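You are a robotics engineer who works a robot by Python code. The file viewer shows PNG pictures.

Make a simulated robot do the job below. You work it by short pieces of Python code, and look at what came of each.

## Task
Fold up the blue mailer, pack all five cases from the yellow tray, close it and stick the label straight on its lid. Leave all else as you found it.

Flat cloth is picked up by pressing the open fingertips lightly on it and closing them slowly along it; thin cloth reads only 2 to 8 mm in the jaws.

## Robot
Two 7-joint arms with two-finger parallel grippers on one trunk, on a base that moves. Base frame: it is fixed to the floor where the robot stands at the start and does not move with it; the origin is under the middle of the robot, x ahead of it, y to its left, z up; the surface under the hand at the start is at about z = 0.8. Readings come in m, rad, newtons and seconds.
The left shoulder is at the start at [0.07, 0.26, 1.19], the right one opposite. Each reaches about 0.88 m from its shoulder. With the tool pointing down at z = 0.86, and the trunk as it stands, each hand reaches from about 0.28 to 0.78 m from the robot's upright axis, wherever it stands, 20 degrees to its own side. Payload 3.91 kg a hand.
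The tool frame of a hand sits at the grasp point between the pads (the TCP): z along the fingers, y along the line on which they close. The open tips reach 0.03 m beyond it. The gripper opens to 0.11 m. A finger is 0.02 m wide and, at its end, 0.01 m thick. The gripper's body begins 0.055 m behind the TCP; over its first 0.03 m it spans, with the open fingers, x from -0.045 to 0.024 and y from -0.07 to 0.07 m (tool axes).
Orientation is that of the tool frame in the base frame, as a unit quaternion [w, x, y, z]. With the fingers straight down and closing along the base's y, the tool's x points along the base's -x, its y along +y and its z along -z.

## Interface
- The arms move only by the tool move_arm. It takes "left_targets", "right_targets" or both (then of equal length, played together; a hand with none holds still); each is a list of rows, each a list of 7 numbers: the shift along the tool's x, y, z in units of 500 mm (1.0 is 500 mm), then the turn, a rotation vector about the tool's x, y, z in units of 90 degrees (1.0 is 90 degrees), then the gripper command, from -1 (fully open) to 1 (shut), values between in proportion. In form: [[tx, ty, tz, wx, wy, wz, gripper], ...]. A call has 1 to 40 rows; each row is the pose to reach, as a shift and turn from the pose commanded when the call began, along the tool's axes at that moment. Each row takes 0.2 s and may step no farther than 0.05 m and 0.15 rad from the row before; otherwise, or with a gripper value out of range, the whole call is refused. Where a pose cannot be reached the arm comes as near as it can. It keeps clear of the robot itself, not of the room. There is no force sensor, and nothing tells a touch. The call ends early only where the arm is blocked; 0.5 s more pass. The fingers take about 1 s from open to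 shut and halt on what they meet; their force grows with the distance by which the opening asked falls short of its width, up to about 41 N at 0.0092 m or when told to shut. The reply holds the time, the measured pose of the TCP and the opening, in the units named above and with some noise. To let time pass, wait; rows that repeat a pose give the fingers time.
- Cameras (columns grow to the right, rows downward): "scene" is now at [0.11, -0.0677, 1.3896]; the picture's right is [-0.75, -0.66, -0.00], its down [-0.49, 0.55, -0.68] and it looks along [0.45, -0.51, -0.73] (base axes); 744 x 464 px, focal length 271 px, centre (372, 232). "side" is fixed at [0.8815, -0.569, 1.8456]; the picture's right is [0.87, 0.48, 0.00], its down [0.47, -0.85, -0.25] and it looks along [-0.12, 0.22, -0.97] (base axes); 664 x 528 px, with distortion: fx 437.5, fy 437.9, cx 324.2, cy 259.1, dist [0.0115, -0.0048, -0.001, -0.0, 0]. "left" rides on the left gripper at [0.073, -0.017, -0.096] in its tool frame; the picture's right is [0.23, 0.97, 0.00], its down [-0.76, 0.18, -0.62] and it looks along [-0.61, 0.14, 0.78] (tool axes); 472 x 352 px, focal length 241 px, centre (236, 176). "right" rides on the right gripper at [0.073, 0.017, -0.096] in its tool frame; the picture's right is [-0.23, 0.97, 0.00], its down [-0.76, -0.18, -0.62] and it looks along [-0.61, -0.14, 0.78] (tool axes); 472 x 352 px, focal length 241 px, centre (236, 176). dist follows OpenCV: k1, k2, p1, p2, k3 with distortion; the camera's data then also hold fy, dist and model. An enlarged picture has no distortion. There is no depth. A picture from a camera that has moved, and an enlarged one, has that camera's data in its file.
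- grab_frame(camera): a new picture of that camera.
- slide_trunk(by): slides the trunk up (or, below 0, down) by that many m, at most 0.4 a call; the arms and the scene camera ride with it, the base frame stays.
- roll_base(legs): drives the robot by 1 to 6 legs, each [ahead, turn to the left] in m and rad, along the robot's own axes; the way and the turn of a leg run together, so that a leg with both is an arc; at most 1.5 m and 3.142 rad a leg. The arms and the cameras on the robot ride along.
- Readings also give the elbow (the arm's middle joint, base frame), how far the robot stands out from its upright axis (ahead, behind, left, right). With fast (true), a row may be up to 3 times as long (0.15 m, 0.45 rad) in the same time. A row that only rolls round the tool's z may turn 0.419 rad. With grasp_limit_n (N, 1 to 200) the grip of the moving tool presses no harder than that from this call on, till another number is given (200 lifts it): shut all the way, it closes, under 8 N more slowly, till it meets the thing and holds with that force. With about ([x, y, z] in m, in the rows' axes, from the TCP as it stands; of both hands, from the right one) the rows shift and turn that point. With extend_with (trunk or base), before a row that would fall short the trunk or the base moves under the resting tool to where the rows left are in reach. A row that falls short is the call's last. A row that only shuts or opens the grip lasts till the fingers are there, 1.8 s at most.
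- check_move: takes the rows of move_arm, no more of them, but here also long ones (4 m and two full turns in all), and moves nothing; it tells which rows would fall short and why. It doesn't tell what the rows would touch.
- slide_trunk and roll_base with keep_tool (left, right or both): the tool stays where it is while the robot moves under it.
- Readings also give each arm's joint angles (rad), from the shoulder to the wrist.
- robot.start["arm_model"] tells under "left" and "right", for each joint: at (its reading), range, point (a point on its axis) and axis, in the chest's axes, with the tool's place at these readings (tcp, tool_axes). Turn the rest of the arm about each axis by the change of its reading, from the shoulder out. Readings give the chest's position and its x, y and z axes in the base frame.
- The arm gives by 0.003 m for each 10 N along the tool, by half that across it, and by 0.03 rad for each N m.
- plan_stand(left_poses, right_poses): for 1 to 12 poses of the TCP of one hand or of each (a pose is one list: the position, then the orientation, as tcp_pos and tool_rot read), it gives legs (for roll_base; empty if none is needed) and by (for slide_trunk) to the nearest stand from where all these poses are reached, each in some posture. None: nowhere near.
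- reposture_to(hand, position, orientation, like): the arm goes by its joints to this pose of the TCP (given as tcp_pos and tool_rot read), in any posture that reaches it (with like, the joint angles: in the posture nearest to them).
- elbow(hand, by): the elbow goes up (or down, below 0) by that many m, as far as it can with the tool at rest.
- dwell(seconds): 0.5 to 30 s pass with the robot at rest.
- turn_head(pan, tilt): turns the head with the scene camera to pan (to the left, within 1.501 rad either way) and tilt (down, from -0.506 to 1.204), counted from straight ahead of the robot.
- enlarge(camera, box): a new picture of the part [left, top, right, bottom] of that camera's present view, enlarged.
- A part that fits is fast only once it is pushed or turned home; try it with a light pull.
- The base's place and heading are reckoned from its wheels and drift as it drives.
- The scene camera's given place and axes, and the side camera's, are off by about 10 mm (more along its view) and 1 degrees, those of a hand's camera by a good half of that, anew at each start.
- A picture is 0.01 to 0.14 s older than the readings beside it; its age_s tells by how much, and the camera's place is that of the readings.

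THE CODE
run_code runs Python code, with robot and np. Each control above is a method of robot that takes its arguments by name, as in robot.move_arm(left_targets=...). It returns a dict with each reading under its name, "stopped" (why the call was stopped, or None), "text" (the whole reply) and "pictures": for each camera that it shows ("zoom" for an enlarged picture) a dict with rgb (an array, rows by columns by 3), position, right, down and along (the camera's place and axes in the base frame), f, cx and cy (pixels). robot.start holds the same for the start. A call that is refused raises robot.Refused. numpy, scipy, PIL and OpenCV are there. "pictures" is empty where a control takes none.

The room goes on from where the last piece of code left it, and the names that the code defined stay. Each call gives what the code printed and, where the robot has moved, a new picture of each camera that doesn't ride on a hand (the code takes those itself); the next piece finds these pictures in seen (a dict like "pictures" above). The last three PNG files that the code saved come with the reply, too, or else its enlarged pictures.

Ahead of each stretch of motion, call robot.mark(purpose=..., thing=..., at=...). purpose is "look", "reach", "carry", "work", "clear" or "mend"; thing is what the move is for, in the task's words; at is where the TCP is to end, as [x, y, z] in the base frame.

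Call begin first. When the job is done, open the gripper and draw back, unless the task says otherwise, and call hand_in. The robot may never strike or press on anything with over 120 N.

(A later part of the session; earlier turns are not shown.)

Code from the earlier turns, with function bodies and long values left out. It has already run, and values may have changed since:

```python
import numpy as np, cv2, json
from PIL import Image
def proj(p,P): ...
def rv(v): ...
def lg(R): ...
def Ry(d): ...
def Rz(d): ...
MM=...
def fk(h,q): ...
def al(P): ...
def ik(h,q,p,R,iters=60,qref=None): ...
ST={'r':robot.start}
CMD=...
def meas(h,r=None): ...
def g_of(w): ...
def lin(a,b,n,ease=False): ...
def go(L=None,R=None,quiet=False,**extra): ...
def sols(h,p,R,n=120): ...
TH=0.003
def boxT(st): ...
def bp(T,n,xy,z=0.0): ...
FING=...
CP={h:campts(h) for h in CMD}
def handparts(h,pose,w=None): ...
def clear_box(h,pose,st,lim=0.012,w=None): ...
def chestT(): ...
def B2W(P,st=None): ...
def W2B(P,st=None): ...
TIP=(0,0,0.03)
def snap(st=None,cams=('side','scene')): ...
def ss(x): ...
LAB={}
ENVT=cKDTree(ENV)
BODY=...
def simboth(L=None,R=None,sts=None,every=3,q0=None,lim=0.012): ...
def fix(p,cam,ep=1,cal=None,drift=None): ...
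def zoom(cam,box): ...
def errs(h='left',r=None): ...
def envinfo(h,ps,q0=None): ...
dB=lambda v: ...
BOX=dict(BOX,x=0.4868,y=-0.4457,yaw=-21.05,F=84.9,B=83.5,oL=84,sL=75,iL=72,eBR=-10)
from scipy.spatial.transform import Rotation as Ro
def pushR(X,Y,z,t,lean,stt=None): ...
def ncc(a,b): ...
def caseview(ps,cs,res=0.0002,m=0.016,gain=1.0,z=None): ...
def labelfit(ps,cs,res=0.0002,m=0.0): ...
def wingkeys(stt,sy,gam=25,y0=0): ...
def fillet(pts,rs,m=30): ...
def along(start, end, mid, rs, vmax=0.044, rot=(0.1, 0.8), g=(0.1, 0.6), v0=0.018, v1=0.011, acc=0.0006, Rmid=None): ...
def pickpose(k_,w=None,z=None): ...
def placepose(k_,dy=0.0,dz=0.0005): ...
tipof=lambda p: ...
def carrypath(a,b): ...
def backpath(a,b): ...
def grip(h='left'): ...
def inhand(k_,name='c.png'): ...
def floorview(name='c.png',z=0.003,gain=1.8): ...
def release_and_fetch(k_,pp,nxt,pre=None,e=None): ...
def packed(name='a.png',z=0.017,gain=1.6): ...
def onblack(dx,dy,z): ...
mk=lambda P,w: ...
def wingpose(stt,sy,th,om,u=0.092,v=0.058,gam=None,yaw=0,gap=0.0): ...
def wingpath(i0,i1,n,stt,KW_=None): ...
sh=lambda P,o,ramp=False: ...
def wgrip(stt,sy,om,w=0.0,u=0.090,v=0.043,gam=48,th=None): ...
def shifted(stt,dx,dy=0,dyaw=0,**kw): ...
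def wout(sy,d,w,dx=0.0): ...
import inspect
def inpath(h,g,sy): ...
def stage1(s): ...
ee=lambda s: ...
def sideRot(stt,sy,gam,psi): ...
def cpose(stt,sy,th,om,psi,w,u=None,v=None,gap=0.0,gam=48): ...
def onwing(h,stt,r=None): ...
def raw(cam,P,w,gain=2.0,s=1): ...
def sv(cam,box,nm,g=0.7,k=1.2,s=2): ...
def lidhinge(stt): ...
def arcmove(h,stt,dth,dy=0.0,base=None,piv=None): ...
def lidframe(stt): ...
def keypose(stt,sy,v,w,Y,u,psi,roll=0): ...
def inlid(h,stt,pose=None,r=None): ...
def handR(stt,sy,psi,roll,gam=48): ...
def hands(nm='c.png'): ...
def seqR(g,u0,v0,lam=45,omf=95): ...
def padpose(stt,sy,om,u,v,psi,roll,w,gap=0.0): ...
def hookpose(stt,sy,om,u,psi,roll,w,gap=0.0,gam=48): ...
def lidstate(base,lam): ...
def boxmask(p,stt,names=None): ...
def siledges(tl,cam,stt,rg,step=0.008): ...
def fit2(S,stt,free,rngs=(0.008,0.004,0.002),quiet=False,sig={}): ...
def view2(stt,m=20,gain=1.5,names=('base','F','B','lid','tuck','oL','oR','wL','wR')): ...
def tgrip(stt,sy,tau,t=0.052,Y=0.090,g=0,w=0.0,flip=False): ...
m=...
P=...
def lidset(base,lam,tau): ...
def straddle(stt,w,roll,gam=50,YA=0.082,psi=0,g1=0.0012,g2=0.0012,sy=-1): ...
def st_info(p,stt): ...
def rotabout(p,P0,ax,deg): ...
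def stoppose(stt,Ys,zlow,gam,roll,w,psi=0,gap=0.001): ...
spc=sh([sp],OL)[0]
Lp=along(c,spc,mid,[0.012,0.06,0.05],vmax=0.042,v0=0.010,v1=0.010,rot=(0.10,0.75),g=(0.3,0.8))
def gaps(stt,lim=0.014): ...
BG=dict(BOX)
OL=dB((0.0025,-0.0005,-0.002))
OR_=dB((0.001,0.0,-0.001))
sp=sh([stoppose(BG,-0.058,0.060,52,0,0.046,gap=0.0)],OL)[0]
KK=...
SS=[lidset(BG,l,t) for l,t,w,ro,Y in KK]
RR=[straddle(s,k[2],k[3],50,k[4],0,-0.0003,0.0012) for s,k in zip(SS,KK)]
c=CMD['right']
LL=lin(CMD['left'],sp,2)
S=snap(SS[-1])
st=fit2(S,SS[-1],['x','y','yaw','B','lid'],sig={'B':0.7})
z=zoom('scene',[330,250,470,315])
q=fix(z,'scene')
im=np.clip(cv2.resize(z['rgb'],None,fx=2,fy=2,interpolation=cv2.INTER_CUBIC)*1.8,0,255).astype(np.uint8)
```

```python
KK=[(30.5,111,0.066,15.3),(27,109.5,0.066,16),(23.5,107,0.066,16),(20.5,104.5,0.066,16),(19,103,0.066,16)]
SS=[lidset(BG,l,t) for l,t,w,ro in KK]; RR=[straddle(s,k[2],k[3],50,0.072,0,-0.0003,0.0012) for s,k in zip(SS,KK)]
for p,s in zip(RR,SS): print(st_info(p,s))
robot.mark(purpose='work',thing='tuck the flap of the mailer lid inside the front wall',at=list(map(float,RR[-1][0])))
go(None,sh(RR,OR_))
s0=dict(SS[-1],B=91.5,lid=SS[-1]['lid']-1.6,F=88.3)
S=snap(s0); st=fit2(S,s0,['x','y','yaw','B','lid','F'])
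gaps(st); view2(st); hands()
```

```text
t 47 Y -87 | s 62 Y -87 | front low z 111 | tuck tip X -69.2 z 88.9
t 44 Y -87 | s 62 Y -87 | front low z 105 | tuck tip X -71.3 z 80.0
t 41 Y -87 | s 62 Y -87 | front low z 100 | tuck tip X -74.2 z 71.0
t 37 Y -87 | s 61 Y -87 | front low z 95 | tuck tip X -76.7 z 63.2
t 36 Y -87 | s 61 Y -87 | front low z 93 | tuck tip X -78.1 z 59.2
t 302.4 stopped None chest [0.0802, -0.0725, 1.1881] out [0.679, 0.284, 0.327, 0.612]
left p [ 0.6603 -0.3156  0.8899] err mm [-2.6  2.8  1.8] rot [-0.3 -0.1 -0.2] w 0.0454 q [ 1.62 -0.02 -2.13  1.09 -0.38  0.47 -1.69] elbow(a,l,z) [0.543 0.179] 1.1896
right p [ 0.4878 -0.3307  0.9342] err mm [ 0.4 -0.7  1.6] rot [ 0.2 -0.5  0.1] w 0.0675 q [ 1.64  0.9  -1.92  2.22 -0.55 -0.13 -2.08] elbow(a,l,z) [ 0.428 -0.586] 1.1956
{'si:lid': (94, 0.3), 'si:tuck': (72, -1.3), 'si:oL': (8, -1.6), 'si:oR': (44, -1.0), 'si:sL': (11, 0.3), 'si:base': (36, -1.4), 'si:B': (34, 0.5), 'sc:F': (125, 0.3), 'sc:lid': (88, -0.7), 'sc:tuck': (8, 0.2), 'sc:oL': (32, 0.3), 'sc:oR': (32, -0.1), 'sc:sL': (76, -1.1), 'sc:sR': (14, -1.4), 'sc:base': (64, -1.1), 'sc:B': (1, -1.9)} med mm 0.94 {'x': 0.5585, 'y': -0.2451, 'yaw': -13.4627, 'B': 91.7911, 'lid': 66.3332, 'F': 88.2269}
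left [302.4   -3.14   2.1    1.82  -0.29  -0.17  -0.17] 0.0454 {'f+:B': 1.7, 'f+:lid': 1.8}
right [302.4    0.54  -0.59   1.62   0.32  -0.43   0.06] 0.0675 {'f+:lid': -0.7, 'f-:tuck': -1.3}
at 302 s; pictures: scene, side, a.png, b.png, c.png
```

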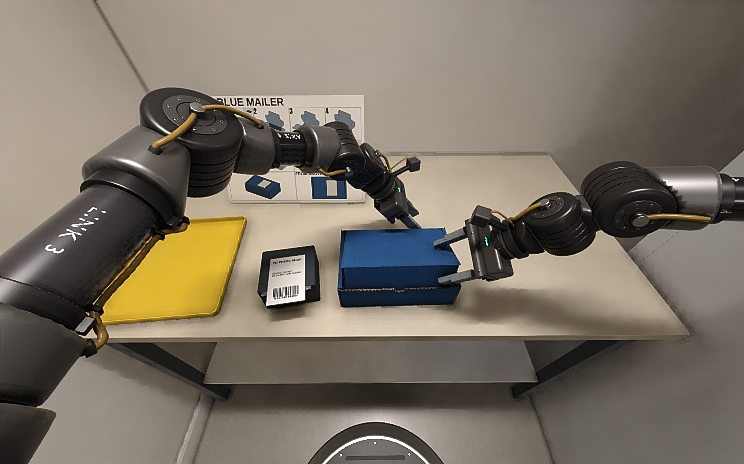

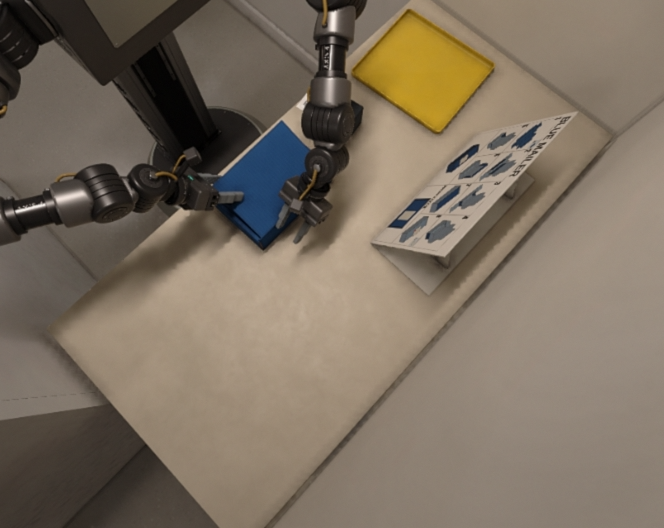

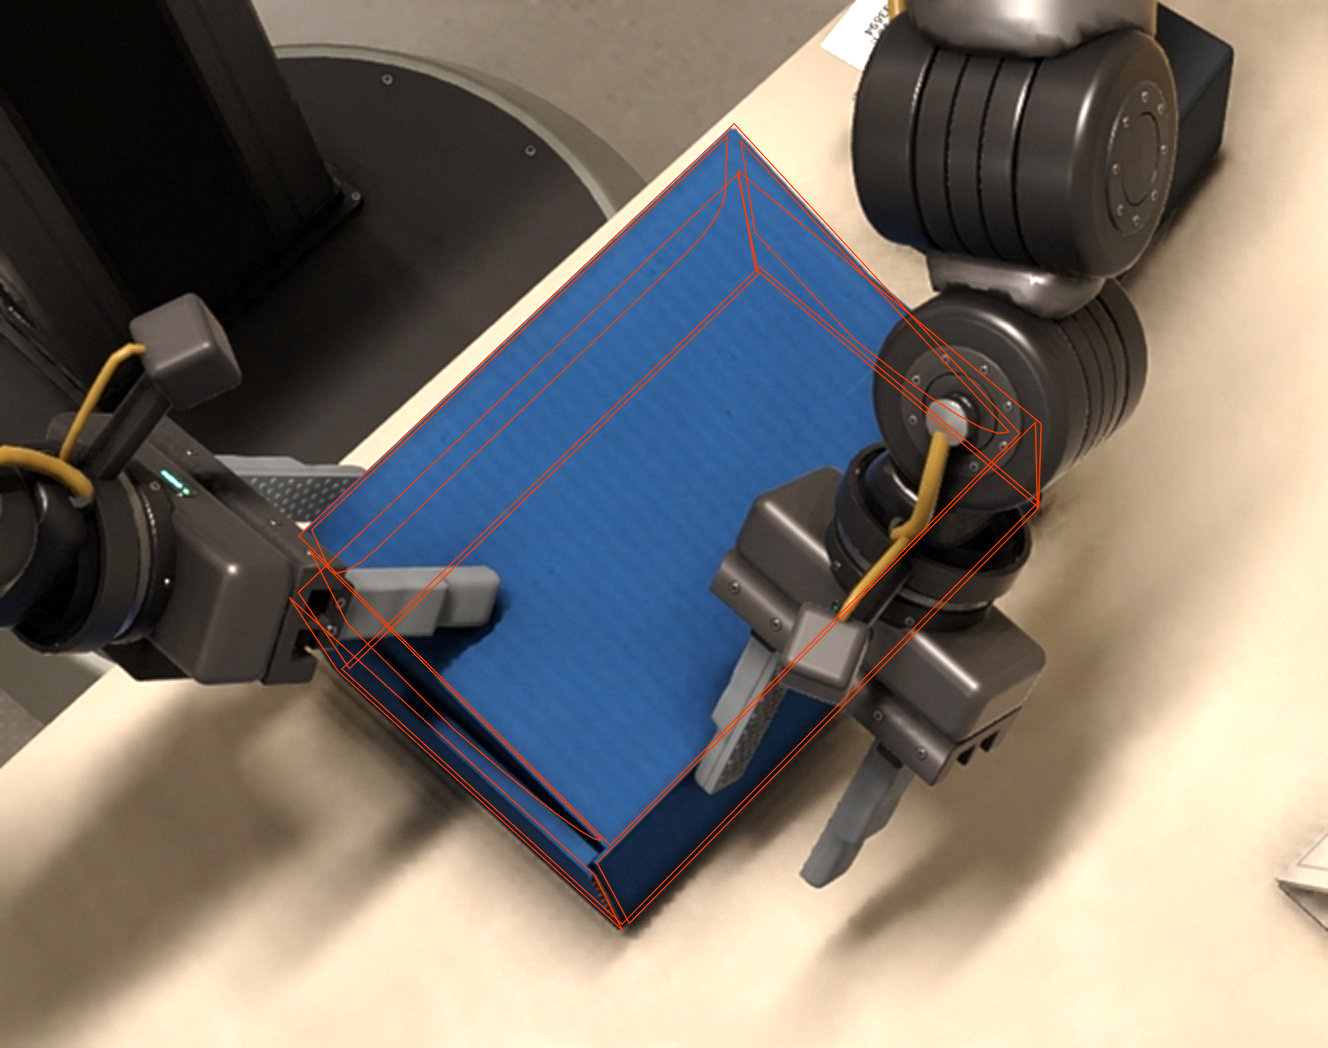

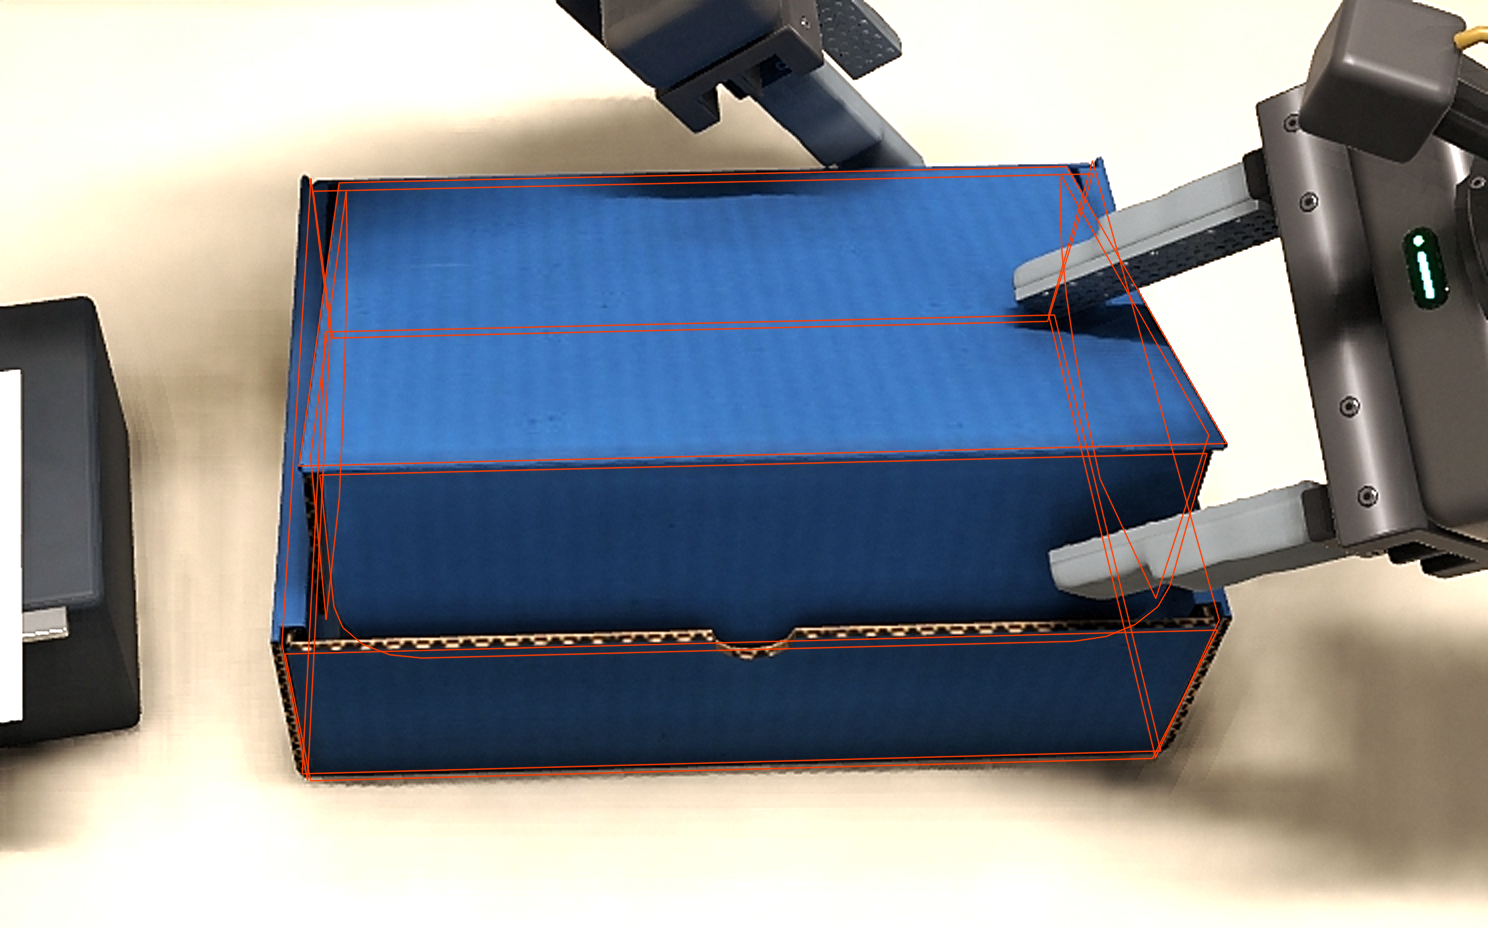

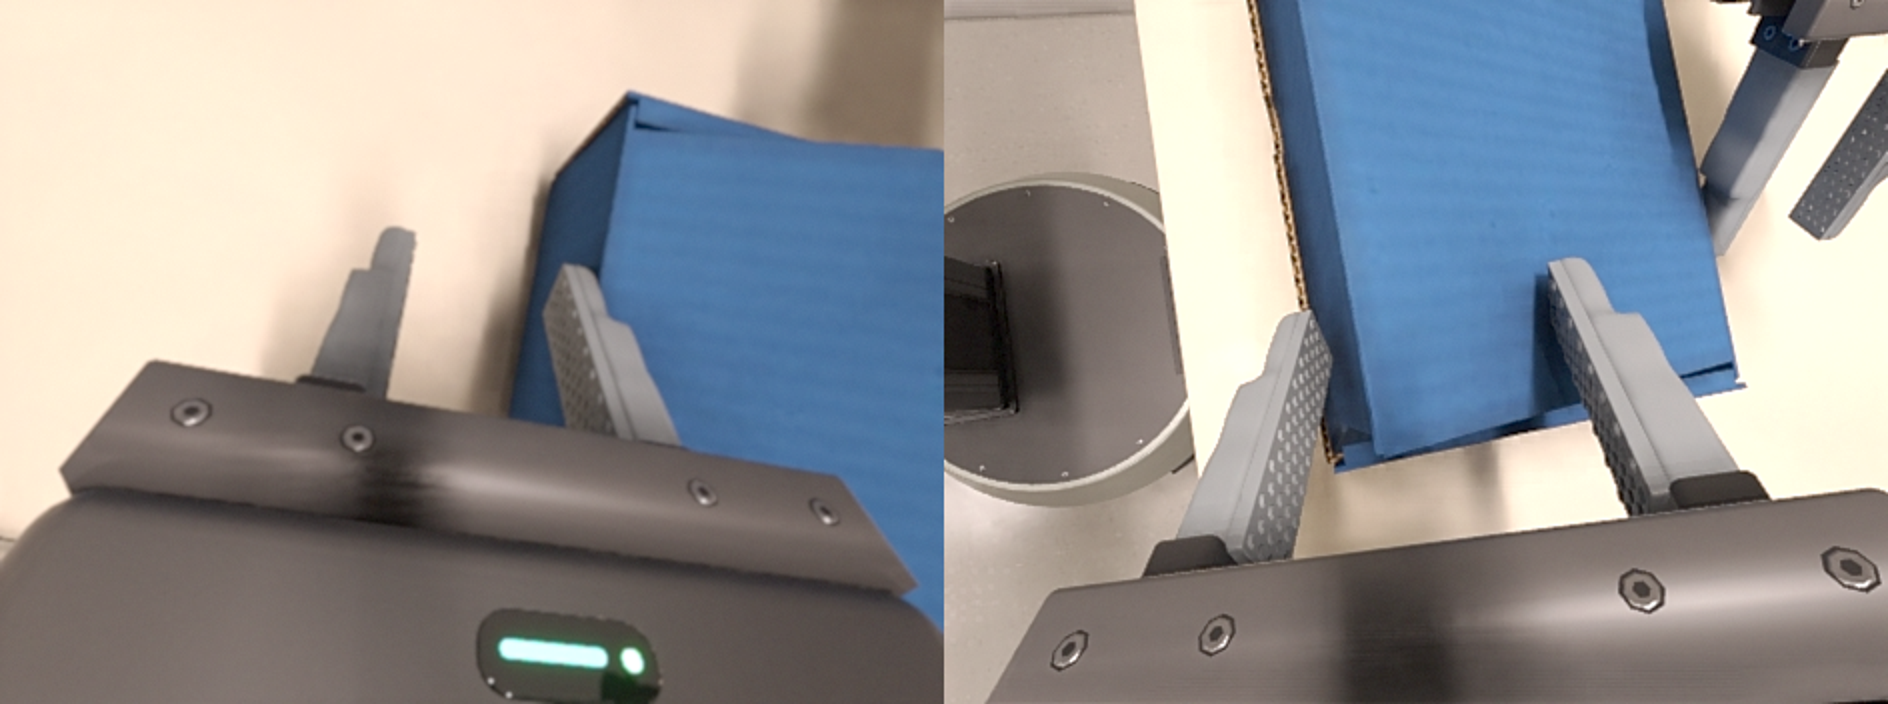

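```python
BOX.update(dict(st,tuck=103,wL=88.5,wR=88.5)); BH_=dict(BOX)
sv('scene',[225,140,375,205],'a.png',1.0,1.0); sv('scene',[245,235,335,315],'b.png',1.0,1.0)
print(LAB); print(MM['left']['rg'].round(2).tolist()); print(BODY.min(0),BODY.max(0),CP['left'].min(0),CP['left'].max(0))
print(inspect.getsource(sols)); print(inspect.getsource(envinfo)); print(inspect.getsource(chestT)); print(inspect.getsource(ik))
P=al(ENVT.data); m=(P[:,1]>0.05)&(P[:,1]<0.23)&(P[:,0]<0.7); print('disp',P[m].min(0),P[m].max(0),ENVT.data[m,2].max()); m=(P[:,1]>0.23)&(P[:,0]<0.86); print('tray',P[m].min(0),P[m].max(0),ENVT.data[m,2].max())
```

```text
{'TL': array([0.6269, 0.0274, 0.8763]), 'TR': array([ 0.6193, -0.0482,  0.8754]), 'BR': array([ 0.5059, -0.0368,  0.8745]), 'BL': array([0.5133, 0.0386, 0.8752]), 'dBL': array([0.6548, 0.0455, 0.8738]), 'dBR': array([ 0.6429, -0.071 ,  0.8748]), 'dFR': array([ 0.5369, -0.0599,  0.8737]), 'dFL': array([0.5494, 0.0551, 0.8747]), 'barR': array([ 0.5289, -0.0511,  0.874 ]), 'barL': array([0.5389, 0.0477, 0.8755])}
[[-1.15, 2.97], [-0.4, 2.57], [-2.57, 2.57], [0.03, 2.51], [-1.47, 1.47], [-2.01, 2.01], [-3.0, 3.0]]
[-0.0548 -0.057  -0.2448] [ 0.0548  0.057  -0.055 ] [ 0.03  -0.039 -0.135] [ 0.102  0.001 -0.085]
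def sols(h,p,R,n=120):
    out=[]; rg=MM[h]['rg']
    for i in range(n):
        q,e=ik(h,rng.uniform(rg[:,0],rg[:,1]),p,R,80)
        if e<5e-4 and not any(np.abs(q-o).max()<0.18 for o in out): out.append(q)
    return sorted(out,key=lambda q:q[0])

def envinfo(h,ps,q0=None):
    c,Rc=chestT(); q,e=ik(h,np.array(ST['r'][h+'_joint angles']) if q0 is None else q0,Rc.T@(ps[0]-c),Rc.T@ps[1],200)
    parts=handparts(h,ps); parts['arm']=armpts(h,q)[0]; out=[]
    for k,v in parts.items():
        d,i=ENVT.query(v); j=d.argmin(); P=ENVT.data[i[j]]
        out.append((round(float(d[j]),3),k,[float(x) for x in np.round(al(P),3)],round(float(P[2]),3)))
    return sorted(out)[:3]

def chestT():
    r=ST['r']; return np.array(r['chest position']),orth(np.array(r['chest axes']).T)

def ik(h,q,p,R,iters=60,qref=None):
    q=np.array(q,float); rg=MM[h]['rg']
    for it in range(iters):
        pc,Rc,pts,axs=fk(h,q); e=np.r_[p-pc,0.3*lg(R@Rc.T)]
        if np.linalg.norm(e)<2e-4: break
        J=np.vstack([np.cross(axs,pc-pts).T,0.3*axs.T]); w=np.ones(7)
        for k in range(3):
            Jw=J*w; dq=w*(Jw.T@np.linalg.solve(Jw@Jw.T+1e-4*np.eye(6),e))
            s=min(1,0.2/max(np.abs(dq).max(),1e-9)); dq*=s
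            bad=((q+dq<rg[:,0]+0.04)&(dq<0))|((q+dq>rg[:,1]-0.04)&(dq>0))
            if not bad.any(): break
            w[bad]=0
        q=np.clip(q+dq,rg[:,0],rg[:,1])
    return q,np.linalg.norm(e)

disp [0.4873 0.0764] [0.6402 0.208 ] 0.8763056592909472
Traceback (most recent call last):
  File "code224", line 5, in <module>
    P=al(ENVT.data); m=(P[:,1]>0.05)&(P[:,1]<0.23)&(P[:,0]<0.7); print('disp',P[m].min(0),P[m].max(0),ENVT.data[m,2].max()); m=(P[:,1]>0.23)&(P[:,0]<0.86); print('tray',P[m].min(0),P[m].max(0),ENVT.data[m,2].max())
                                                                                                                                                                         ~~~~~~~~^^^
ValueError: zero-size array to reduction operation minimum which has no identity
at 302 s; pictures: a.png, b.png
```

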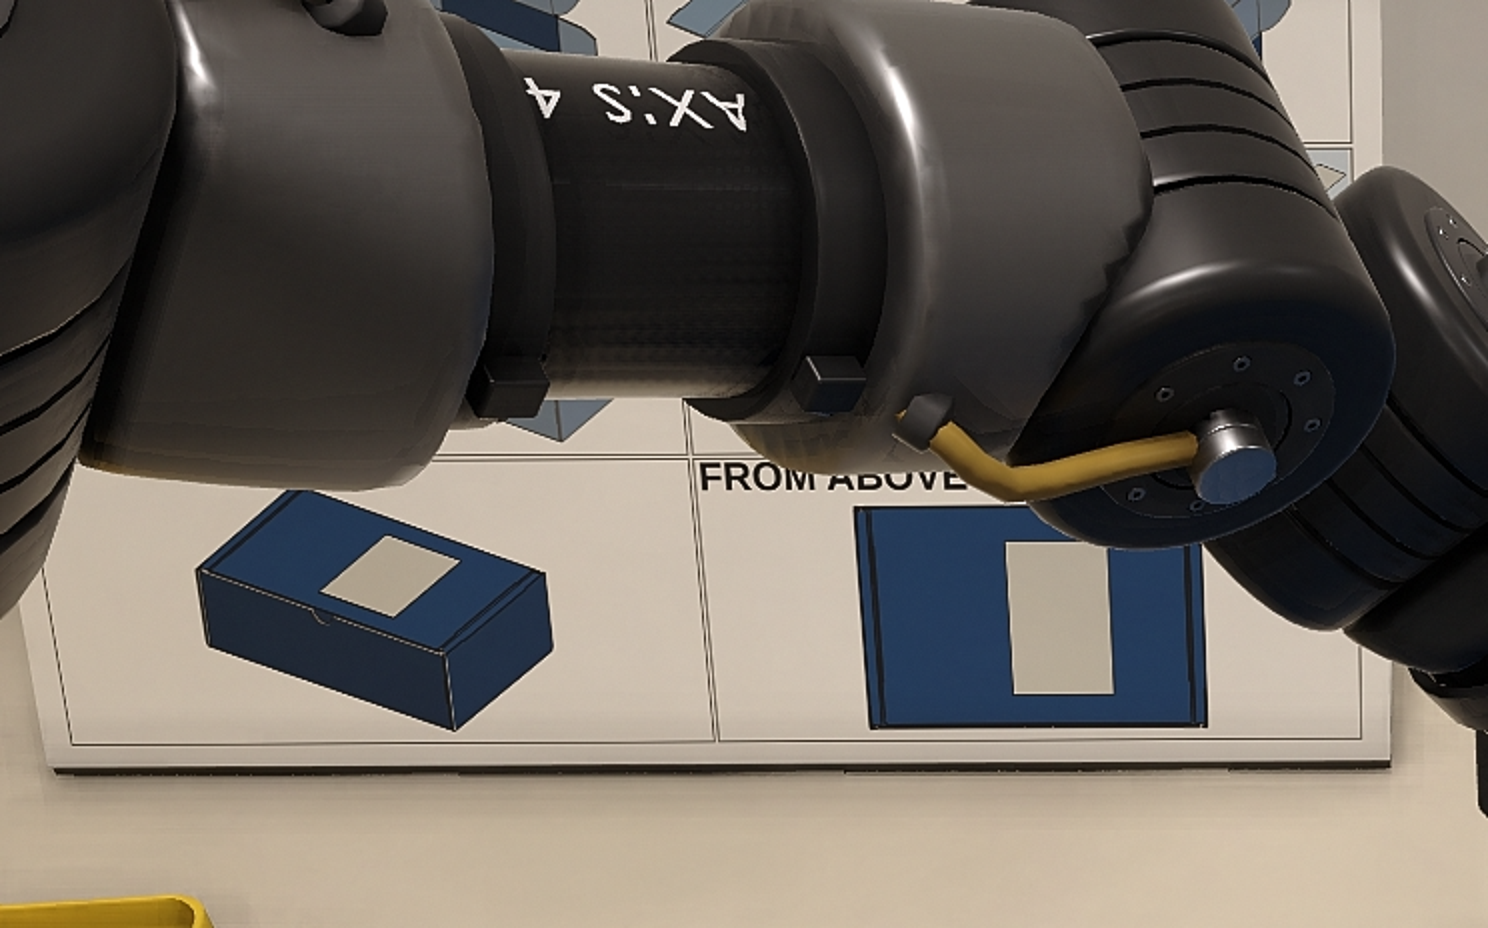

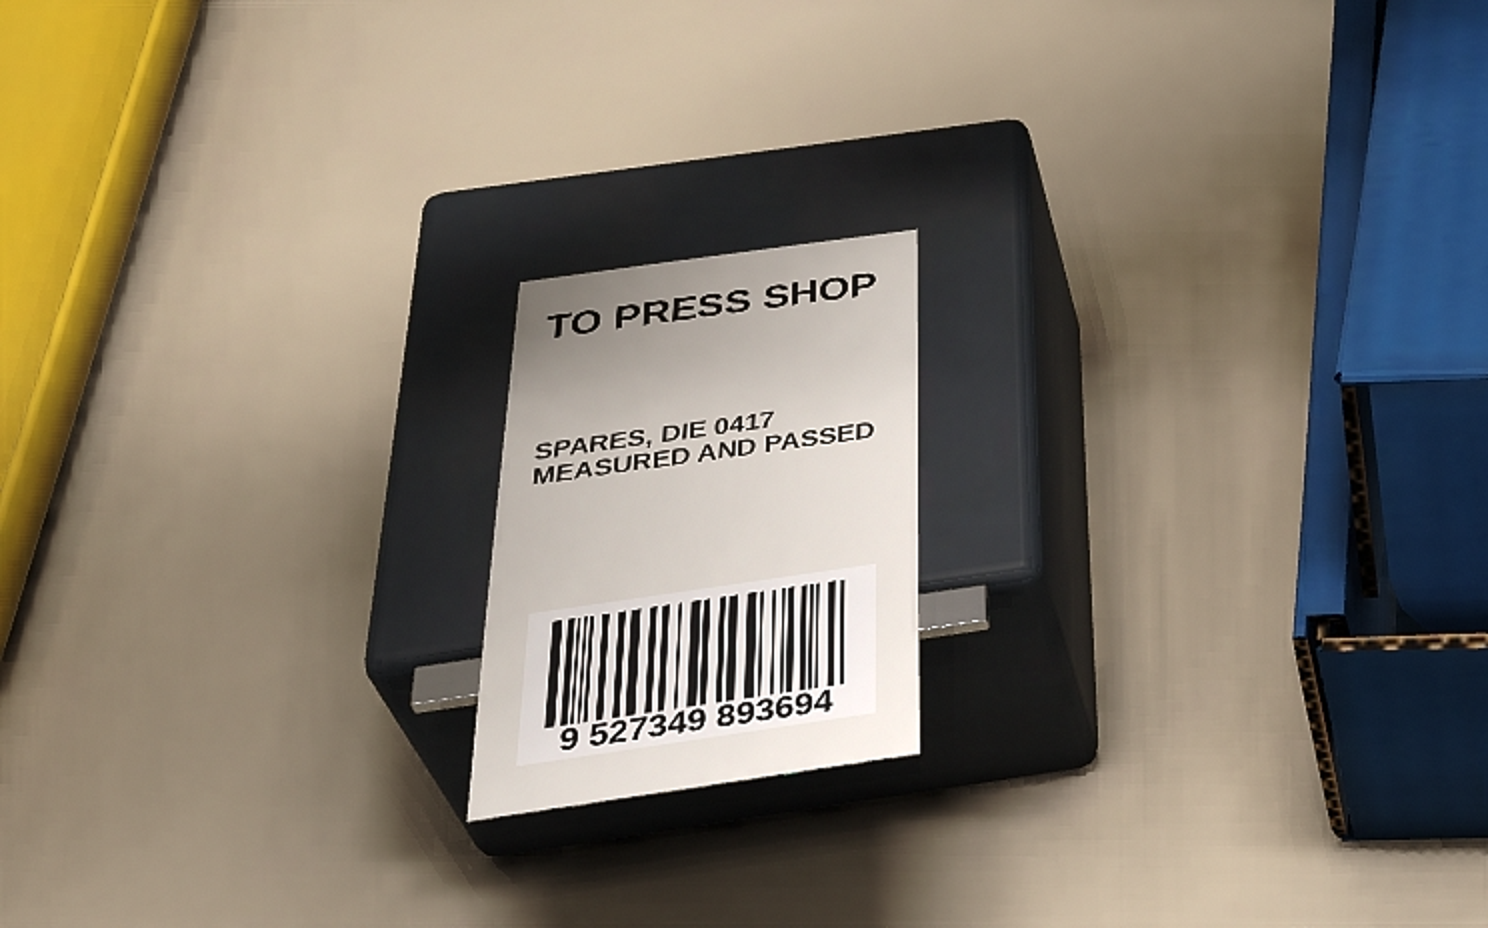

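```python
Lc=np.mean([LAB[k] for k in('TL','TR','BL','BR')],0); d=(LAB['TL']+LAB['TR']-LAB['BL']-LAB['BR'])/2; Lyaw=np.degrees(np.arctan2(d[1],d[0])); print(Lc,Lyaw,np.linalg.norm(d),np.degrees(np.arcsin(d[2]/np.linalg.norm(d))))
def lhand(yaw,pitch,cam):
    # pointing along yaw (deg, world), pitched down; jaws vertical; cam=+1: camera on the left
    z=Rz(yaw)@Ry(pitch)@np.array([1.0,0,0]); x=Rz(yaw)@np.array([0,cam*1.0,0]); return np.c_[x,np.cross(z,x),z]
def labpose(C,yaw,psi,pitch,cam,dy=0.0,depth=0.019,w=0.0,lift=0.0):
    # C,yaw: centre and heading of the label; the label's far edge stays at C's height, its near end is raised by the pitch
    Rl=Rz(yaw)@Ry(pitch); far=C+Rz(yaw)@np.array([0.057,0,0])+[0,0,lift]; P=far+Rl@np.array([-0.114+depth,dy,0])
    R=Rl@lhand(-psi,0,cam); return [P-R@TIP,R,g_of(w)]
c_,Rc_=chestT()
def solinfo(h,ps,dz=0.0,n=30):
    out=[]
    for q in sols(h,Rc_.T@(ps[0]-c_-[0,0,dz]),Rc_.T@ps[1],n):
        m=np.minimum(q-MM[h]['rg'][:,0],MM[h]['rg'][:,1]-q).min(); e=fk(h,q)[2][3]@Rc_.T+c_+[0,0,dz]
        out.append((round(float(m),2),np.round(q,1).tolist(),np.round(al(e),2).tolist(),round(float(e[2]),2)))
    return sorted(out,key=lambda x:-x[0])[:1]
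Ct=B2W((0,-0.017,0.081),BOX)
for psi in(0,25,45):
    for cam in(1,-1):
        a=labpose(Lc,Lyaw,psi,0,cam); b=labpose(Ct,BOX['yaw'],psi,8,cam)
        print(psi,cam,'pick',solinfo('left',a),'\n      place',solinfo('left',b))
```

```text
[ 0.5663 -0.0047  0.8754] -5.696294606777311 0.11410106373782254 0.5012417989341476
0 1 pick [(0.27, [-0.3, 0.2, -0.9, 2.2, 1.0, -0.1, -1.9], [0.06, 0.25], 0.82)] 
      place [(0.09, [0.1, -0.3, -1.3, 1.8, 1.4, -0.3, -2.1], [0.2, 0.08], 0.83)]
0 -1 pick [(0.27, [-0.3, 0.2, -0.9, 2.2, 1.1, -0.1, 1.2], [0.08, 0.27], 0.82)] 
      place [(0.05, [-0.1, -0.4, -1.1, 1.8, 1.1, -0.1, 1.0], [0.15, 0.05], 0.84)]
25 1 pick [(0.21, [-0.5, 0.1, -0.0, 2.3, -0.2, -0.2, -1.5], [-0.01, 0.23], 0.85)] 
      place [(0.4, [0.0, -0.0, -1.1, 2.1, 0.7, -0.5, -1.8], [0.19, 0.18], 0.81)]
25 -1 pick [(0.21, [-0.2, 0.6, -0.9, 2.3, 0.7, -0.2, 1.6], [0.1, 0.41], 0.87)] 
      place [(0.36, [0.3, 0.1, -1.4, 2.0, 1.1, -0.6, 1.4], [0.28, 0.22], 0.83)]
45 1 pick [(0.28, [0.6, 1.0, -2.0, 2.2, 1.1, -0.1, -1.1], [0.29, 0.51], 0.99)] 
      place [(0.45, [0.8, 0.4, -1.8, 2.1, 0.9, -0.6, -1.0], [0.41, 0.33], 0.92)]
45 -1 pick [(0.28, [-0.4, -0.0, 0.4, 2.2, -1.0, -0.1, 1.9], [0.06, 0.22], 0.82)] 
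      place [(0.45, [0.9, 0.4, -2.0, 2.1, 1.0, -0.6, 2.1], [0.43, 0.32], 0.94)]
at 302 s; pictures: none, as the robot has not moved
```

```python
def lidpress(stt,lam,s,w,roll,YB=0.086,gam=50,gap=0.0):
    s2=lidset(stt,lam,min(103,90+lam*0.62)); H,eu,ey,ev=lidframe(s2); R=handR(stt,-1,0,roll,gam)
    Rp=(FING+[0,w/2,0])@R.T; k=(Rp@ev).argmax(); P=H+eu*(0.1593-s)-ey*YB-ev*(TH/2+gap)
    return [P-Rp[k],R,g_of(w)],s2
BP=dict(BOX,B=90.5)
KP=[(20.5,0.058,0.075,16),(18.5,0.053,0.086,15),(14,0.047,0.090,13),(9,0.043,0.090,11),(4,0.041,0.090,9),(0.5,0.040,0.090,8),(-1.3,0.040,0.090,8)]
PP=[lidpress(BP,*k,gap=-0.001) for k in KP]; RP=[a for a,b in PP]; SP=[b for a,b in PP]
print(Rz(BOX['yaw']).T@(RP[0][0]+OR_-CMD['right'][0]))
simboth(None,RP,SP,every=1,lim=0.015)
PSI=32
pre=labpose(Lc,Lyaw,PSI,0,1,depth=0.018,w=0.034); pre=[pre[0]-pre[1][:,2]*0.05,pre[1],pre[2]]
c=CMD['left']; t0=tipof(c); print(al(t0),al(tipof(pre)),np.degrees(np.linalg.norm(lg(c[1].T@pre[1]))))
tp=tipof(pre)
mid=[t0+dB((0.014,0.02,0.055)),B2W((0.02,0.17,0.20),BOX),tp+dB((0,0,0.10))]
Lp=along(c,pre,mid,[0.03,0.10,0.07],vmax=0.044,v0=0.010,v1=0.012,rot=(0.12,0.9),g=(0.3,0.8)); print(len(Lp))
qa=simboth(Lp,RP,SP,every=2,lim=0.025)
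e=fk('left',qa['left'])[2][3]@Rc_.T+c_; print(al(e),e[2])
```

```text
[-0.0081  0.0015  0.0002]
0  hh 0.081  r q[ 1.6  0.9 -1.9  2.2 -0.6 -0.2 -2.1] WALL -0.665 {'f+:lid': -1.0, 'f-:tuck': 10.7}
1  hh 0.086  r q[ 1.6  0.9 -1.9  2.3 -0.6 -0.2 -2. ] WALL -0.666 {'f+:lid': -1.0}
2  hh 0.095  r q[ 1.6  0.9 -1.9  2.3 -0.6 -0.2 -2. ] WALL -0.666 {'f+:lid': -1.0}
3  hh 0.102  r q[ 1.6  0.9 -1.9  2.3 -0.6 -0.1 -2. ] WALL -0.665 {'f+:lid': -1.0}
4  hh 0.108  r q[ 1.6  0.9 -1.9  2.3 -0.6 -0.1 -2. ] WALL -0.664 {'f+:lid': -1.0}
5  hh 0.111  r q[ 1.6  0.9 -2.   2.2 -0.6 -0.1 -2. ] WALL -0.662 {'f+:lid': -1.0}
6  hh 0.112  r q[ 1.6  0.9 -2.   2.2 -0.6 -0.1 -2. ] WALL -0.662 {'f+:lid': -1.0}
[ 0.7218 -0.1607] [0.465  0.1509] 137.11873700297747
23
0  hh 0.090  l q[ 1.6 -0.  -2.1  1.1 -0.4  0.5 -1.7] {'f+:B': 6.9, 'f+:lid': 8.0} r q[ 1.6  0.9 -1.9  2.2 -0.6 -0.2 -2.1] WALL -0.665 {'f+:lid': -1.0, 'f+:wR': 18.8, 'f-:F': 15.6, 'f-:tuck': 10.7}
2  hh 0.117  l q[ 1.7  0.1 -2.1  1.2 -0.4  0.5 -1.6] {} r q[ 1.6  0.9 -1.9  2.3 -0.6 -0.2 -2. ] WALL -0.666 {'f+:lid': -1.0, 'f+:wR': 19.7}
4  hh 0.136  l q[ 1.7  0.4 -2.   1.5 -0.3  0.3 -1.5] {} r q[ 1.6  0.9 -1.9  2.3 -0.6 -0.1 -2. ] WALL -0.664 {'f+:lid': -1.0, 'f+:wR': 20.4}
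6  hh 0.163  l q[ 1.6  0.6 -1.9  1.7 -0.2  0.2 -1.4] {} r q[ 1.6  0.9 -2.   2.2 -0.6 -0.1 -2. ] WALL -0.662 {'f+:lid': -1.0, 'f+:wR': 20.6, 'f+:sR': 22.5, 'f+:iR': 22.3}
8  hh 0.192  l q[ 1.5  0.8 -1.8  1.9 -0.1  0.1 -1.3] {} r q[ 1.6  0.9 -2.   2.2 -0.6 -0.1 -2. ] WALL -0.662 {'f+:lid': -1.0, 'f+:wR': 20.6, 'f+:sR': 22.5, 'f+:iR': 22.3}
10  hh 0.213  l q[ 1.4  0.9 -1.8  2.1  0.  -0.  -1.2] {} r q[ 1.6  0.9 -2.   2.2 -0.6 -0.1 -2. ] WALL -0.662 {'f+:lid': -1.0, 'f+:wR': 20.6, 'f+:sR': 22.5, 'f+:iR': 22.3}
12  hh 0.233  l q[ 1.2  1.1 -1.8  2.2  0.2 -0.1 -1.2] LWALL 0.605 {} r q[ 1.6  0.9 -2.   2.2 -0.6 -0.1 -2. ] WALL -0.662 {'f+:lid': -1.0, 'f+:wR': 20.6, 'f+:sR': 22.5, 'f+:iR': 22.3}
14  hh 0.257  l q[ 1.   1.1 -1.8  2.4  0.5 -0.3 -1.2] ENV 0.058 LWALL 0.620 {} r q[ 1.6  0.9 -2.   2.2 -0.6 -0.1 -2. ] WALL -0.662 {'f+:lid': -1.0, 'f+:wR': 20.6, 'f+:sR': 22.5, 'f+:iR': 22.3}
16 IK! hh 0.282  l q[-0.2  0.9 -0.4  2.5 -0.  -0.3 -1.2] ENV 0.059 {} r q[ 1.6  0.9 -2.   2.2 -0.6 -0.1 -2. ] WALL -0.662 {'f+:lid': -1.0, 'f+:wR': 20.6, 'f+:sR': 22.5, 'f+:iR': 22.3}
17 IK! hh 0.295  l q[-0.3  0.7 -0.3  2.5 -0.  -0.2 -1.3] ARMLOW 0.827 {} r q[ 1.6  0.9 -2.   2.2 -0.6 -0.1 -2. ] WALL -0.662 {'f+:lid': -1.0, 'f+:wR': 20.6, 'f+:sR': 22.5, 'f+:iR': 22.3}
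18 IK! hh 0.309  l q[-0.5  0.6 -0.2  2.5 -0.  -0.2 -1.3] ARMLOW 0.816 {} r q[ 1.6  0.9 -2.   2.2 -0.6 -0.1 -2. ] WALL -0.662 {'f+:lid': -1.0, 'f+:wR': 20.6, 'f+:sR': 22.5, 'f+:iR': 22.3}
19 IK! hh 0.312  l q[-0.6  0.5 -0.2  2.5 -0.  -0.1 -1.3] ENV 0.037 ARMLOW 0.811 {} r q[ 1.6  0.9 -2.   2.2 -0.6 -0.1 -2. ] WALL -0.662 {'f+:lid': -1.0, 'f+:wR': 20.6, 'f+:sR': 22.5, 'f+:iR': 22.3}
20  hh 0.312  l q[-0.6  0.4 -0.2  2.5  0.  -0.2 -1.3] ENV 0.021 ARMLOW 0.815 {} r q[ 1.6  0.9 -2.   2.2 -0.6 -0.1 -2. ] WALL -0.662 {'f+:lid': -1.0, 'f+:wR': 20.6, 'f+:sR': 22.5, 'f+:iR': 22.3}
22  hh 0.313  l q[-0.7  0.4 -0.2  2.3  0.  -0.  -1.4] ENV 0.025 ARMLOW 0.807 {'body:table': 18.1} r q[ 1.6  0.9 -2.   2.2 -0.6 -0.1 -2. ] WALL -0.662 {'f+:lid': -1.0, 'f+:wR': 20.6, 'f+:sR': 22.5, 'f+:iR': 22.3}
[-0.0233  0.3587] 0.8930812243096377
at 302 s; pictures: none, as the robot has not moved
```

```python
def withtrunk(dz,fn):
    r0=ST['r']; ST['r']=dict(r0,**{'chest position':list(np.array(r0['chest position'])+[0,0,dz])})
    try: return fn()
    finally: ST['r']=r0
def simL(P,q,dz,stt,every=2,lim=0.02):
    c,Rc=chestT(); c=c+[0,0,dz]
    for i,p in enumerate(P):
        q,e=ik('left',q,Rc.T@(p[0]-c),Rc.T@p[1])
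        if i%every==0 or i==len(P)-1 or e>1e-3:
            pts=fk('left',q)[2]@Rc.T+c; A=np.vstack(list(handparts('left',p).values())); m=np.minimum(q-MM['left']['rg'][:,0],MM['left']['rg'][:,1]-q).min()
            print(i,'IK!' if e>1e-3 else '',np.round(q,1),'m %.2f'%m,'elbow',np.round(al(pts[3]),2),round(pts[3][2],2),'wrist',np.round(al(pts[4]),2),round(pts[4][2],2),'ENV %.3f'%ENVT.query(A)[0].min(),clear_box('left',p,stt,lim))
    return q
CL=lidset(BP,0,90)
for dz in(0.10,):
  for PSI in(32,40):
    pick=labpose(Lc,Lyaw,PSI,0,1,depth=0.018,w=0.034); pre=[pick[0]-pick[1][:,2]*0.05,pick[1],pick[2]]
    Rm=CMD['left'][1]@rv(lg(CMD['left'][1].T@pre[1])*0.4); mid=[B2W((0.0,0.20,0.16),BOX)-Rm@TIP,Rm,g_of(0.04)]
    L1=along(CMD['left'],mid,[tipof(CMD['left'])+dB((0.014,0.02,0.06))],[0.04],v0=0.010,v1=0.02,rot=(0.2,1.0)); print('PSI',PSI,len(L1))
    q=simL(L1,np.array(ST['r']['left_joint angles']),0,CL,4)
    m2=[mid[0]+[0,0,dz],mid[1],mid[2]]
    L2=along(m2,pre,[tipof(pre)+[0,0,0.07]-pre[1][:,2]*0.0],[0.06],rot=(0,0.9)); print(len(L2))
    q=simL(L2+[pick],q,dz,CL,3)
    up=labpose(Lc+[0,0,0.03],Lyaw,PSI,4,1,depth=0.018); pl=labpose(Ct,BOX['yaw'],PSI,9,1,depth=0.018); pu=[pl[0]+[0,0,0.02],pl[1],pl[2]]
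    q=simL(lin(pick,up,2)+lin(up,pu,6)+[pl],q,dz,CL,2)
ps=lambda p:list(map(float,np.r_[p[0],Ro.from_matrix(p[1]).as_quat()[[3,0,1,2]]]))
print(robot.plan_stand(left_poses=[ps(p) for p in(pre,pick,up,pu,pl)])['text'])
print([k for k in ST['r'] if 'trunk' in k or 'chest' in k], robot.start['text'][:600])
```

```text
PSI 32 11
0  [ 1.6 -0.  -2.1  1.1 -0.4  0.5 -1.7] m 0.38 elbow [0.54 0.18] 1.2 wrist [0.68 0.02] 1.11 ENV 0.146 {'f+:B': 6.5, 'f+:lid': 8.1}
4  [ 1.7  0.4 -2.   1.6 -0.3  0.3 -1.5] m 0.56 elbow [0.52 0.34] 1.22 wrist [0.64 0.16] 1.13 ENV 0.105 {}
8  [ 1.5  0.9 -1.9  2.  -0.1  0.2 -1.4] m 0.53 elbow [0.42 0.5 ] 1.16 wrist [0.54 0.32] 1.08 ENV 0.061 {}
10  [ 1.5  1.1 -1.9  2.1 -0.   0.2 -1.4] m 0.44 elbow [0.37 0.53] 1.16 wrist [0.5  0.36] 1.06 ENV 0.062 {}
13
0  [ 1.4  1.1 -1.9  2.1  0.1  0.1 -1.4] m 0.40 elbow [0.35 0.54] 1.24 wrist [0.47 0.37] 1.13 ENV 0.146 {}
3  [ 1.   1.2 -2.   2.2  0.5  0.  -1.4] m 0.31 elbow [0.31 0.55] 1.19 wrist [0.38 0.37] 1.05 ENV 0.090 {}
6  [ 0.7  1.1 -2.   2.2  0.9  0.  -1.4] m 0.29 elbow [0.28 0.53] 1.12 wrist [0.28 0.34] 0.98 ENV 0.068 {}
9  [ 0.4  0.9 -2.   2.1  1.3  0.  -1.3] m 0.17 elbow [0.25 0.49] 1.05 wrist [0.21 0.29] 0.93 ENV 0.029 {}
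12  [ 0.3  0.8 -1.9  1.9  1.4  0.  -1.1] m 0.06 elbow [0.23 0.46] 1.01 wrist [0.19 0.27] 0.88 ENV 0.025 {'body:table': 18.1}
13  [ 0.4  0.7 -1.9  1.9  1.3 -0.1 -1.1] m 0.12 elbow [0.26 0.44] 1.0 wrist [0.24 0.25] 0.87 ENV 0.011 {'body:table': 18.1}
0  [ 0.4  0.8 -1.9  2.   1.3 -0.1 -1.1] m 0.14 elbow [0.27 0.45] 1.01 wrist [0.24 0.25] 0.9 ENV 0.001 {}
2  [ 0.4  0.7 -1.9  2.1  1.3 -0.2 -1.2] m 0.17 elbow [0.28 0.43] 1.0 wrist [0.25 0.22] 0.92 ENV 0.025 {}
4  [ 0.5  0.5 -1.8  2.   1.3 -0.4 -1.3] m 0.22 elbow [0.31 0.37] 0.98 wrist [0.28 0.15] 0.92 ENV 0.013 {}
6  [ 0.5  0.3 -1.8  1.9  1.2 -0.5 -1.2] m 0.28 elbow [0.34 0.31] 0.96 wrist [0.31 0.08] 0.92 ENV 0.019 {}
8  [ 0.5  0.2 -1.8  1.8  1.1 -0.5 -1.2] m 0.35 elbow [0.35 0.27] 0.96 wrist [0.32 0.05] 0.9 ENV 0.043 {'f+:lid': 14.1, 'f-:F': 9.2, 'f-:lid': 3.8, 'f-:tuck': 7.9, 'body:F': 15.2, 'cam:F': 3.7, 'cam:lid': 13.2, 'cam:tuck': 14.7, 'cam:eFL': 4.6, 'cam:wL': 18.3, 'cam:oL': 3.9, 'cam:sL': 7.7, 'cam:iL': 10.3}
PSI 40 11
0  [ 1.6 -0.  -2.1  1.1 -0.4  0.5 -1.7] m 0.38 elbow [0.54 0.18] 1.2 wrist [0.68 0.02] 1.11 ENV 0.146 {'f+:B': 6.4, 'f+:lid': 8.0}
4  [ 1.7  0.4 -2.   1.6 -0.4  0.4 -1.5] m 0.56 elbow [0.52 0.34] 1.22 wrist [0.65 0.16] 1.14 ENV 0.107 {}
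8  [ 1.5  0.9 -1.9  1.9 -0.2  0.2 -1.4] m 0.57 elbow [0.42 0.49] 1.17 wrist [0.55 0.32] 1.09 ENV 0.061 {}
10  [ 1.5  1.1 -1.9  2.  -0.1  0.3 -1.3] m 0.48 elbow [0.37 0.53] 1.16 wrist [0.51 0.36] 1.07 ENV 0.062 {}
12
0  [ 1.4  1.1 -1.9  2.1  0.   0.2 -1.3] m 0.43 elbow [0.35 0.54] 1.24 wrist [0.48 0.37] 1.14 ENV 0.146 {}
3  [ 1.1  1.2 -2.   2.2  0.4  0.1 -1.3] m 0.35 elbow [0.31 0.55] 1.19 wrist [0.39 0.38] 1.05 ENV 0.088 {}
6  [ 0.7  1.1 -2.   2.2  0.9  0.1 -1.3] m 0.33 elbow [0.28 0.54] 1.13 wrist [0.29 0.36] 0.98 ENV 0.061 {}
9  [ 0.4  0.9 -2.   2.   1.2  0.1 -1.1] m 0.22 elbow [0.25 0.5 ] 1.06 wrist [0.22 0.31] 0.91 ENV 0.013 {}
12  [ 0.4  0.8 -1.9  1.9  1.2  0.  -1. ] m 0.24 elbow [0.27 0.46] 1.03 wrist [0.26 0.28] 0.88 ENV 0.010 {'body:table': 18.1}
0  [ 0.5  0.8 -1.9  2.   1.2 -0.  -1. ] m 0.27 elbow [0.28 0.47] 1.04 wrist [0.26 0.29] 0.9 ENV 0.000 {}
2  [ 0.5  0.8 -1.9  2.1  1.1 -0.2 -1.1] m 0.32 elbow [0.29 0.46] 1.03 wrist [0.27 0.25] 0.92 ENV 0.025 {}
4  [ 0.6  0.6 -1.9  2.   1.1 -0.3 -1.1] m 0.37 elbow [0.33 0.4 ] 1.0 wrist [0.3  0.19] 0.92 ENV 0.003 {}
6  [ 0.6  0.4 -1.8  1.9  1.  -0.4 -1.1] m 0.45 elbow [0.36 0.34] 0.99 wrist [0.33 0.12] 0.92 ENV 0.008 {'body:F': 17.5}
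8  [ 0.6  0.3 -1.8  1.8  1.  -0.4 -1. ] m 0.50 elbow [0.37 0.3 ] 0.98 wrist [0.35 0.08] 0.9 ENV 0.028 {'f+:lid': 14.0, 'f-:F': 9.2, 'f-:lid': 3.2, 'f-:tuck': 7.9, 'body:F': 5.8, 'body:lid': 11.9, 'body:tuck': 10.6, 'cam:F': -1.0, 'cam:lid': 1.7, 'cam:tuck': 3.8, 'cam:eFL': -0.8, 'cam:wL': 6.3, 'cam:oL': -0.0, 'cam:sL': 0.4, 'cam:iL': -0.3}
legs: []
by: 0.0
['trunk travel left (down, up)', 'chest position', 'chest axes'] t: 0.0
left_tcp_pos: [0.4561, -0.025, 1.0414]
left_tool_rot: [0.0, -0.001, 1.0, -0.001]
left_gripper_width: 0.1102
left_joint angles: [2.321, -0.166, -2.213, 1.761, -0.677, 0.597, -2.758]
left_elbow: [0.351, 0.1733, 1.4278]
right_tcp_pos: [0.3552, -0.5246, 0.9321]
right_tool_rot: [0.0, 0.0, 1.0, 0.0]
right_gripper_width: 0.1102
right_joint angles: [-0.475, 1.92, 0.161, 2.096, -1.127, 0.105, 2.231]
right_elbow: [0.1575, -0.614, 1.2947]
trunk travel left (down, up): [-0.7, 0.24]
robot x, y, heading: [0.0009, 0.0021, -0.001]
stands out: [0.508, 0.284, 0.325, 0.695]
chest position: [-0.0004, 0.000
at 302 s; pictures: scene, side
```

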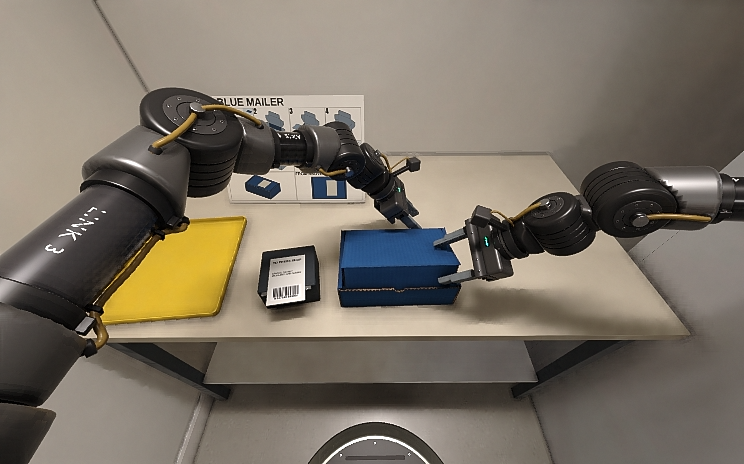

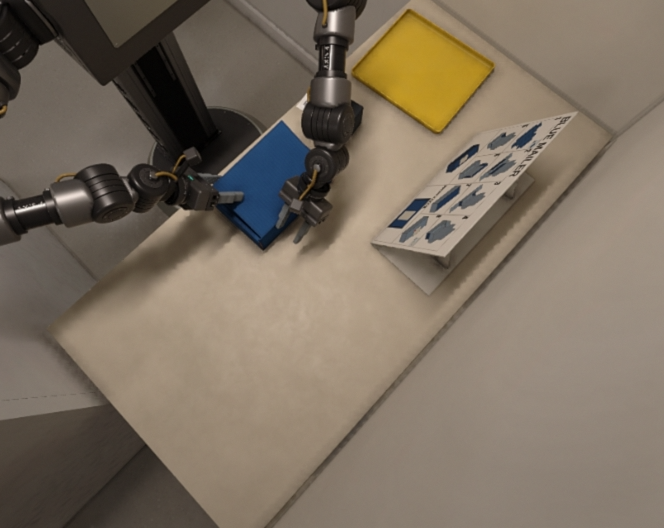

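```python
PSI=30
pick=labpose(Lc,Lyaw,PSI,0,1,depth=0.018,w=0.034); pre=[pick[0]-pick[1][:,2]*0.05,pick[1],pick[2]]
Rm=CMD['left'][1]@rv(lg(CMD['left'][1].T@pre[1])*0.38); mid=[B2W((-0.01,0.16,0.155),BOX)-Rm@TIP,Rm,g_of(0.04)]
c=CMD['left']; L1=[c]+along(c,mid,[tipof(c)+dB((0.016,0.02,0.075))],[0.04],v0=0.010,v1=0.016,rot=(0.2,1.0)); print(len(L1))
q=simL(L1,np.array(ST['r']['left_joint angles']),0,SP[2],2,0.03)
```

```text
12
0  [ 1.6 -0.  -2.1  1.1 -0.4  0.5 -1.7] m 0.37 elbow [0.54 0.17] 1.19 wrist [0.68 0.01] 1.09 ENV 0.146 {'f+:B': 2.1, 'f+:lid': 0.6, 'body:B': 29.1, 'body:lid': 28.6}
2  [ 1.7 -0.  -2.1  1.1 -0.4  0.5 -1.7] m 0.40 elbow [0.54 0.19] 1.22 wrist [0.69 0.02] 1.13 ENV 0.149 {'f+:B': 20.2, 'f+:lid': 19.8}
4  [ 1.7  0.2 -2.   1.4 -0.4  0.4 -1.6] m 0.54 elbow [0.54 0.28] 1.23 wrist [0.67 0.1 ] 1.15 ENV 0.148 {}
6  [ 1.6  0.5 -2.   1.7 -0.3  0.2 -1.5] m 0.61 elbow [0.51 0.37] 1.2 wrist [0.62 0.19] 1.12 ENV 0.095 {}
8  [ 1.5  0.8 -1.9  1.9 -0.2  0.1 -1.4] m 0.57 elbow [0.46 0.45] 1.17 wrist [0.56 0.26] 1.09 ENV 0.071 {}
10  [ 1.5  0.9 -1.9  2.1 -0.1  0.1 -1.4] m 0.43 elbow [0.41 0.5 ] 1.15 wrist [0.52 0.31] 1.07 ENV 0.064 {}
11  [ 1.4  1.  -1.9  2.1 -0.   0.1 -1.4] m 0.39 elbow [0.39 0.51] 1.15 wrist [0.5  0.33] 1.06 ENV 0.060 {}
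at 302 s; pictures: none, as the robot has not moved
```

```python
robot.mark(purpose='work',thing='press the lid of the blue mailer shut',at=list(map(float,RP[-1][0])))
go(L1,sh(RP,OR_))
s0=dict(SP[-1],F=88.3,lid=89.5)
S=snap(s0); st=fit2(S,s0,['x','y','yaw'])
gaps(st); view2(st,names=('base','F','lid','oL','oR')); hands()
```

```text
t 305.2 stopped None chest [0.0802, -0.0726, 1.1877] out [0.528, 0.284, 0.638, 0.61]
left p [ 0.5817 -0.0584  0.9663] err mm [-2.5  0.7  0.5] rot [-0.1  0.1 -0.2] w 0.0397 q [ 1.47  1.   -1.96  2.13 -0.01  0.05 -1.38] elbow(a,l,z) [0.389 0.514] 1.1549
right p [ 0.4507 -0.3199  0.8999] err mm [-0.9 -0.   0.4] rot [ 0.5 -0.2 -0. ] w 0.0901 q [ 1.58  0.88 -1.97  2.24 -0.54 -0.11 -2.02] elbow(a,l,z) [ 0.427 -0.585] 1.1781
{'si:base': (102, -1.2), 'si:F': (2, 1.4), 'si:B': (100, 0.7), 'si:oL': (57, -2.1), 'si:oR': (50, -0.5), 'si:sL': (37, -0.1), 'sc:F': (113, 0.4), 'sc:B': (86, -1.5), 'sc:lid': (56, 0.5), 'sc:oL': (28, -0.0), 'sc:oR': (26, -0.7), 'sc:sL': (76, -1.4), 'sc:sR': (62, -0.7), 'sc:base': (64, -1.4)} med mm 0.85 {'x': 0.5578, 'y': -0.2454, 'yaw': -13.9186}
left [305.2   -2.6    0.11   0.48  -0.15   0.06  -0.17] 0.0397 {}
right [305.2   -0.91  -0.23   0.42   0.51  -0.04  -0.02] 0.0901 {'f+:lid': -1.5}
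at 305 s; pictures: scene, side, a.png, b.png, c.png
```

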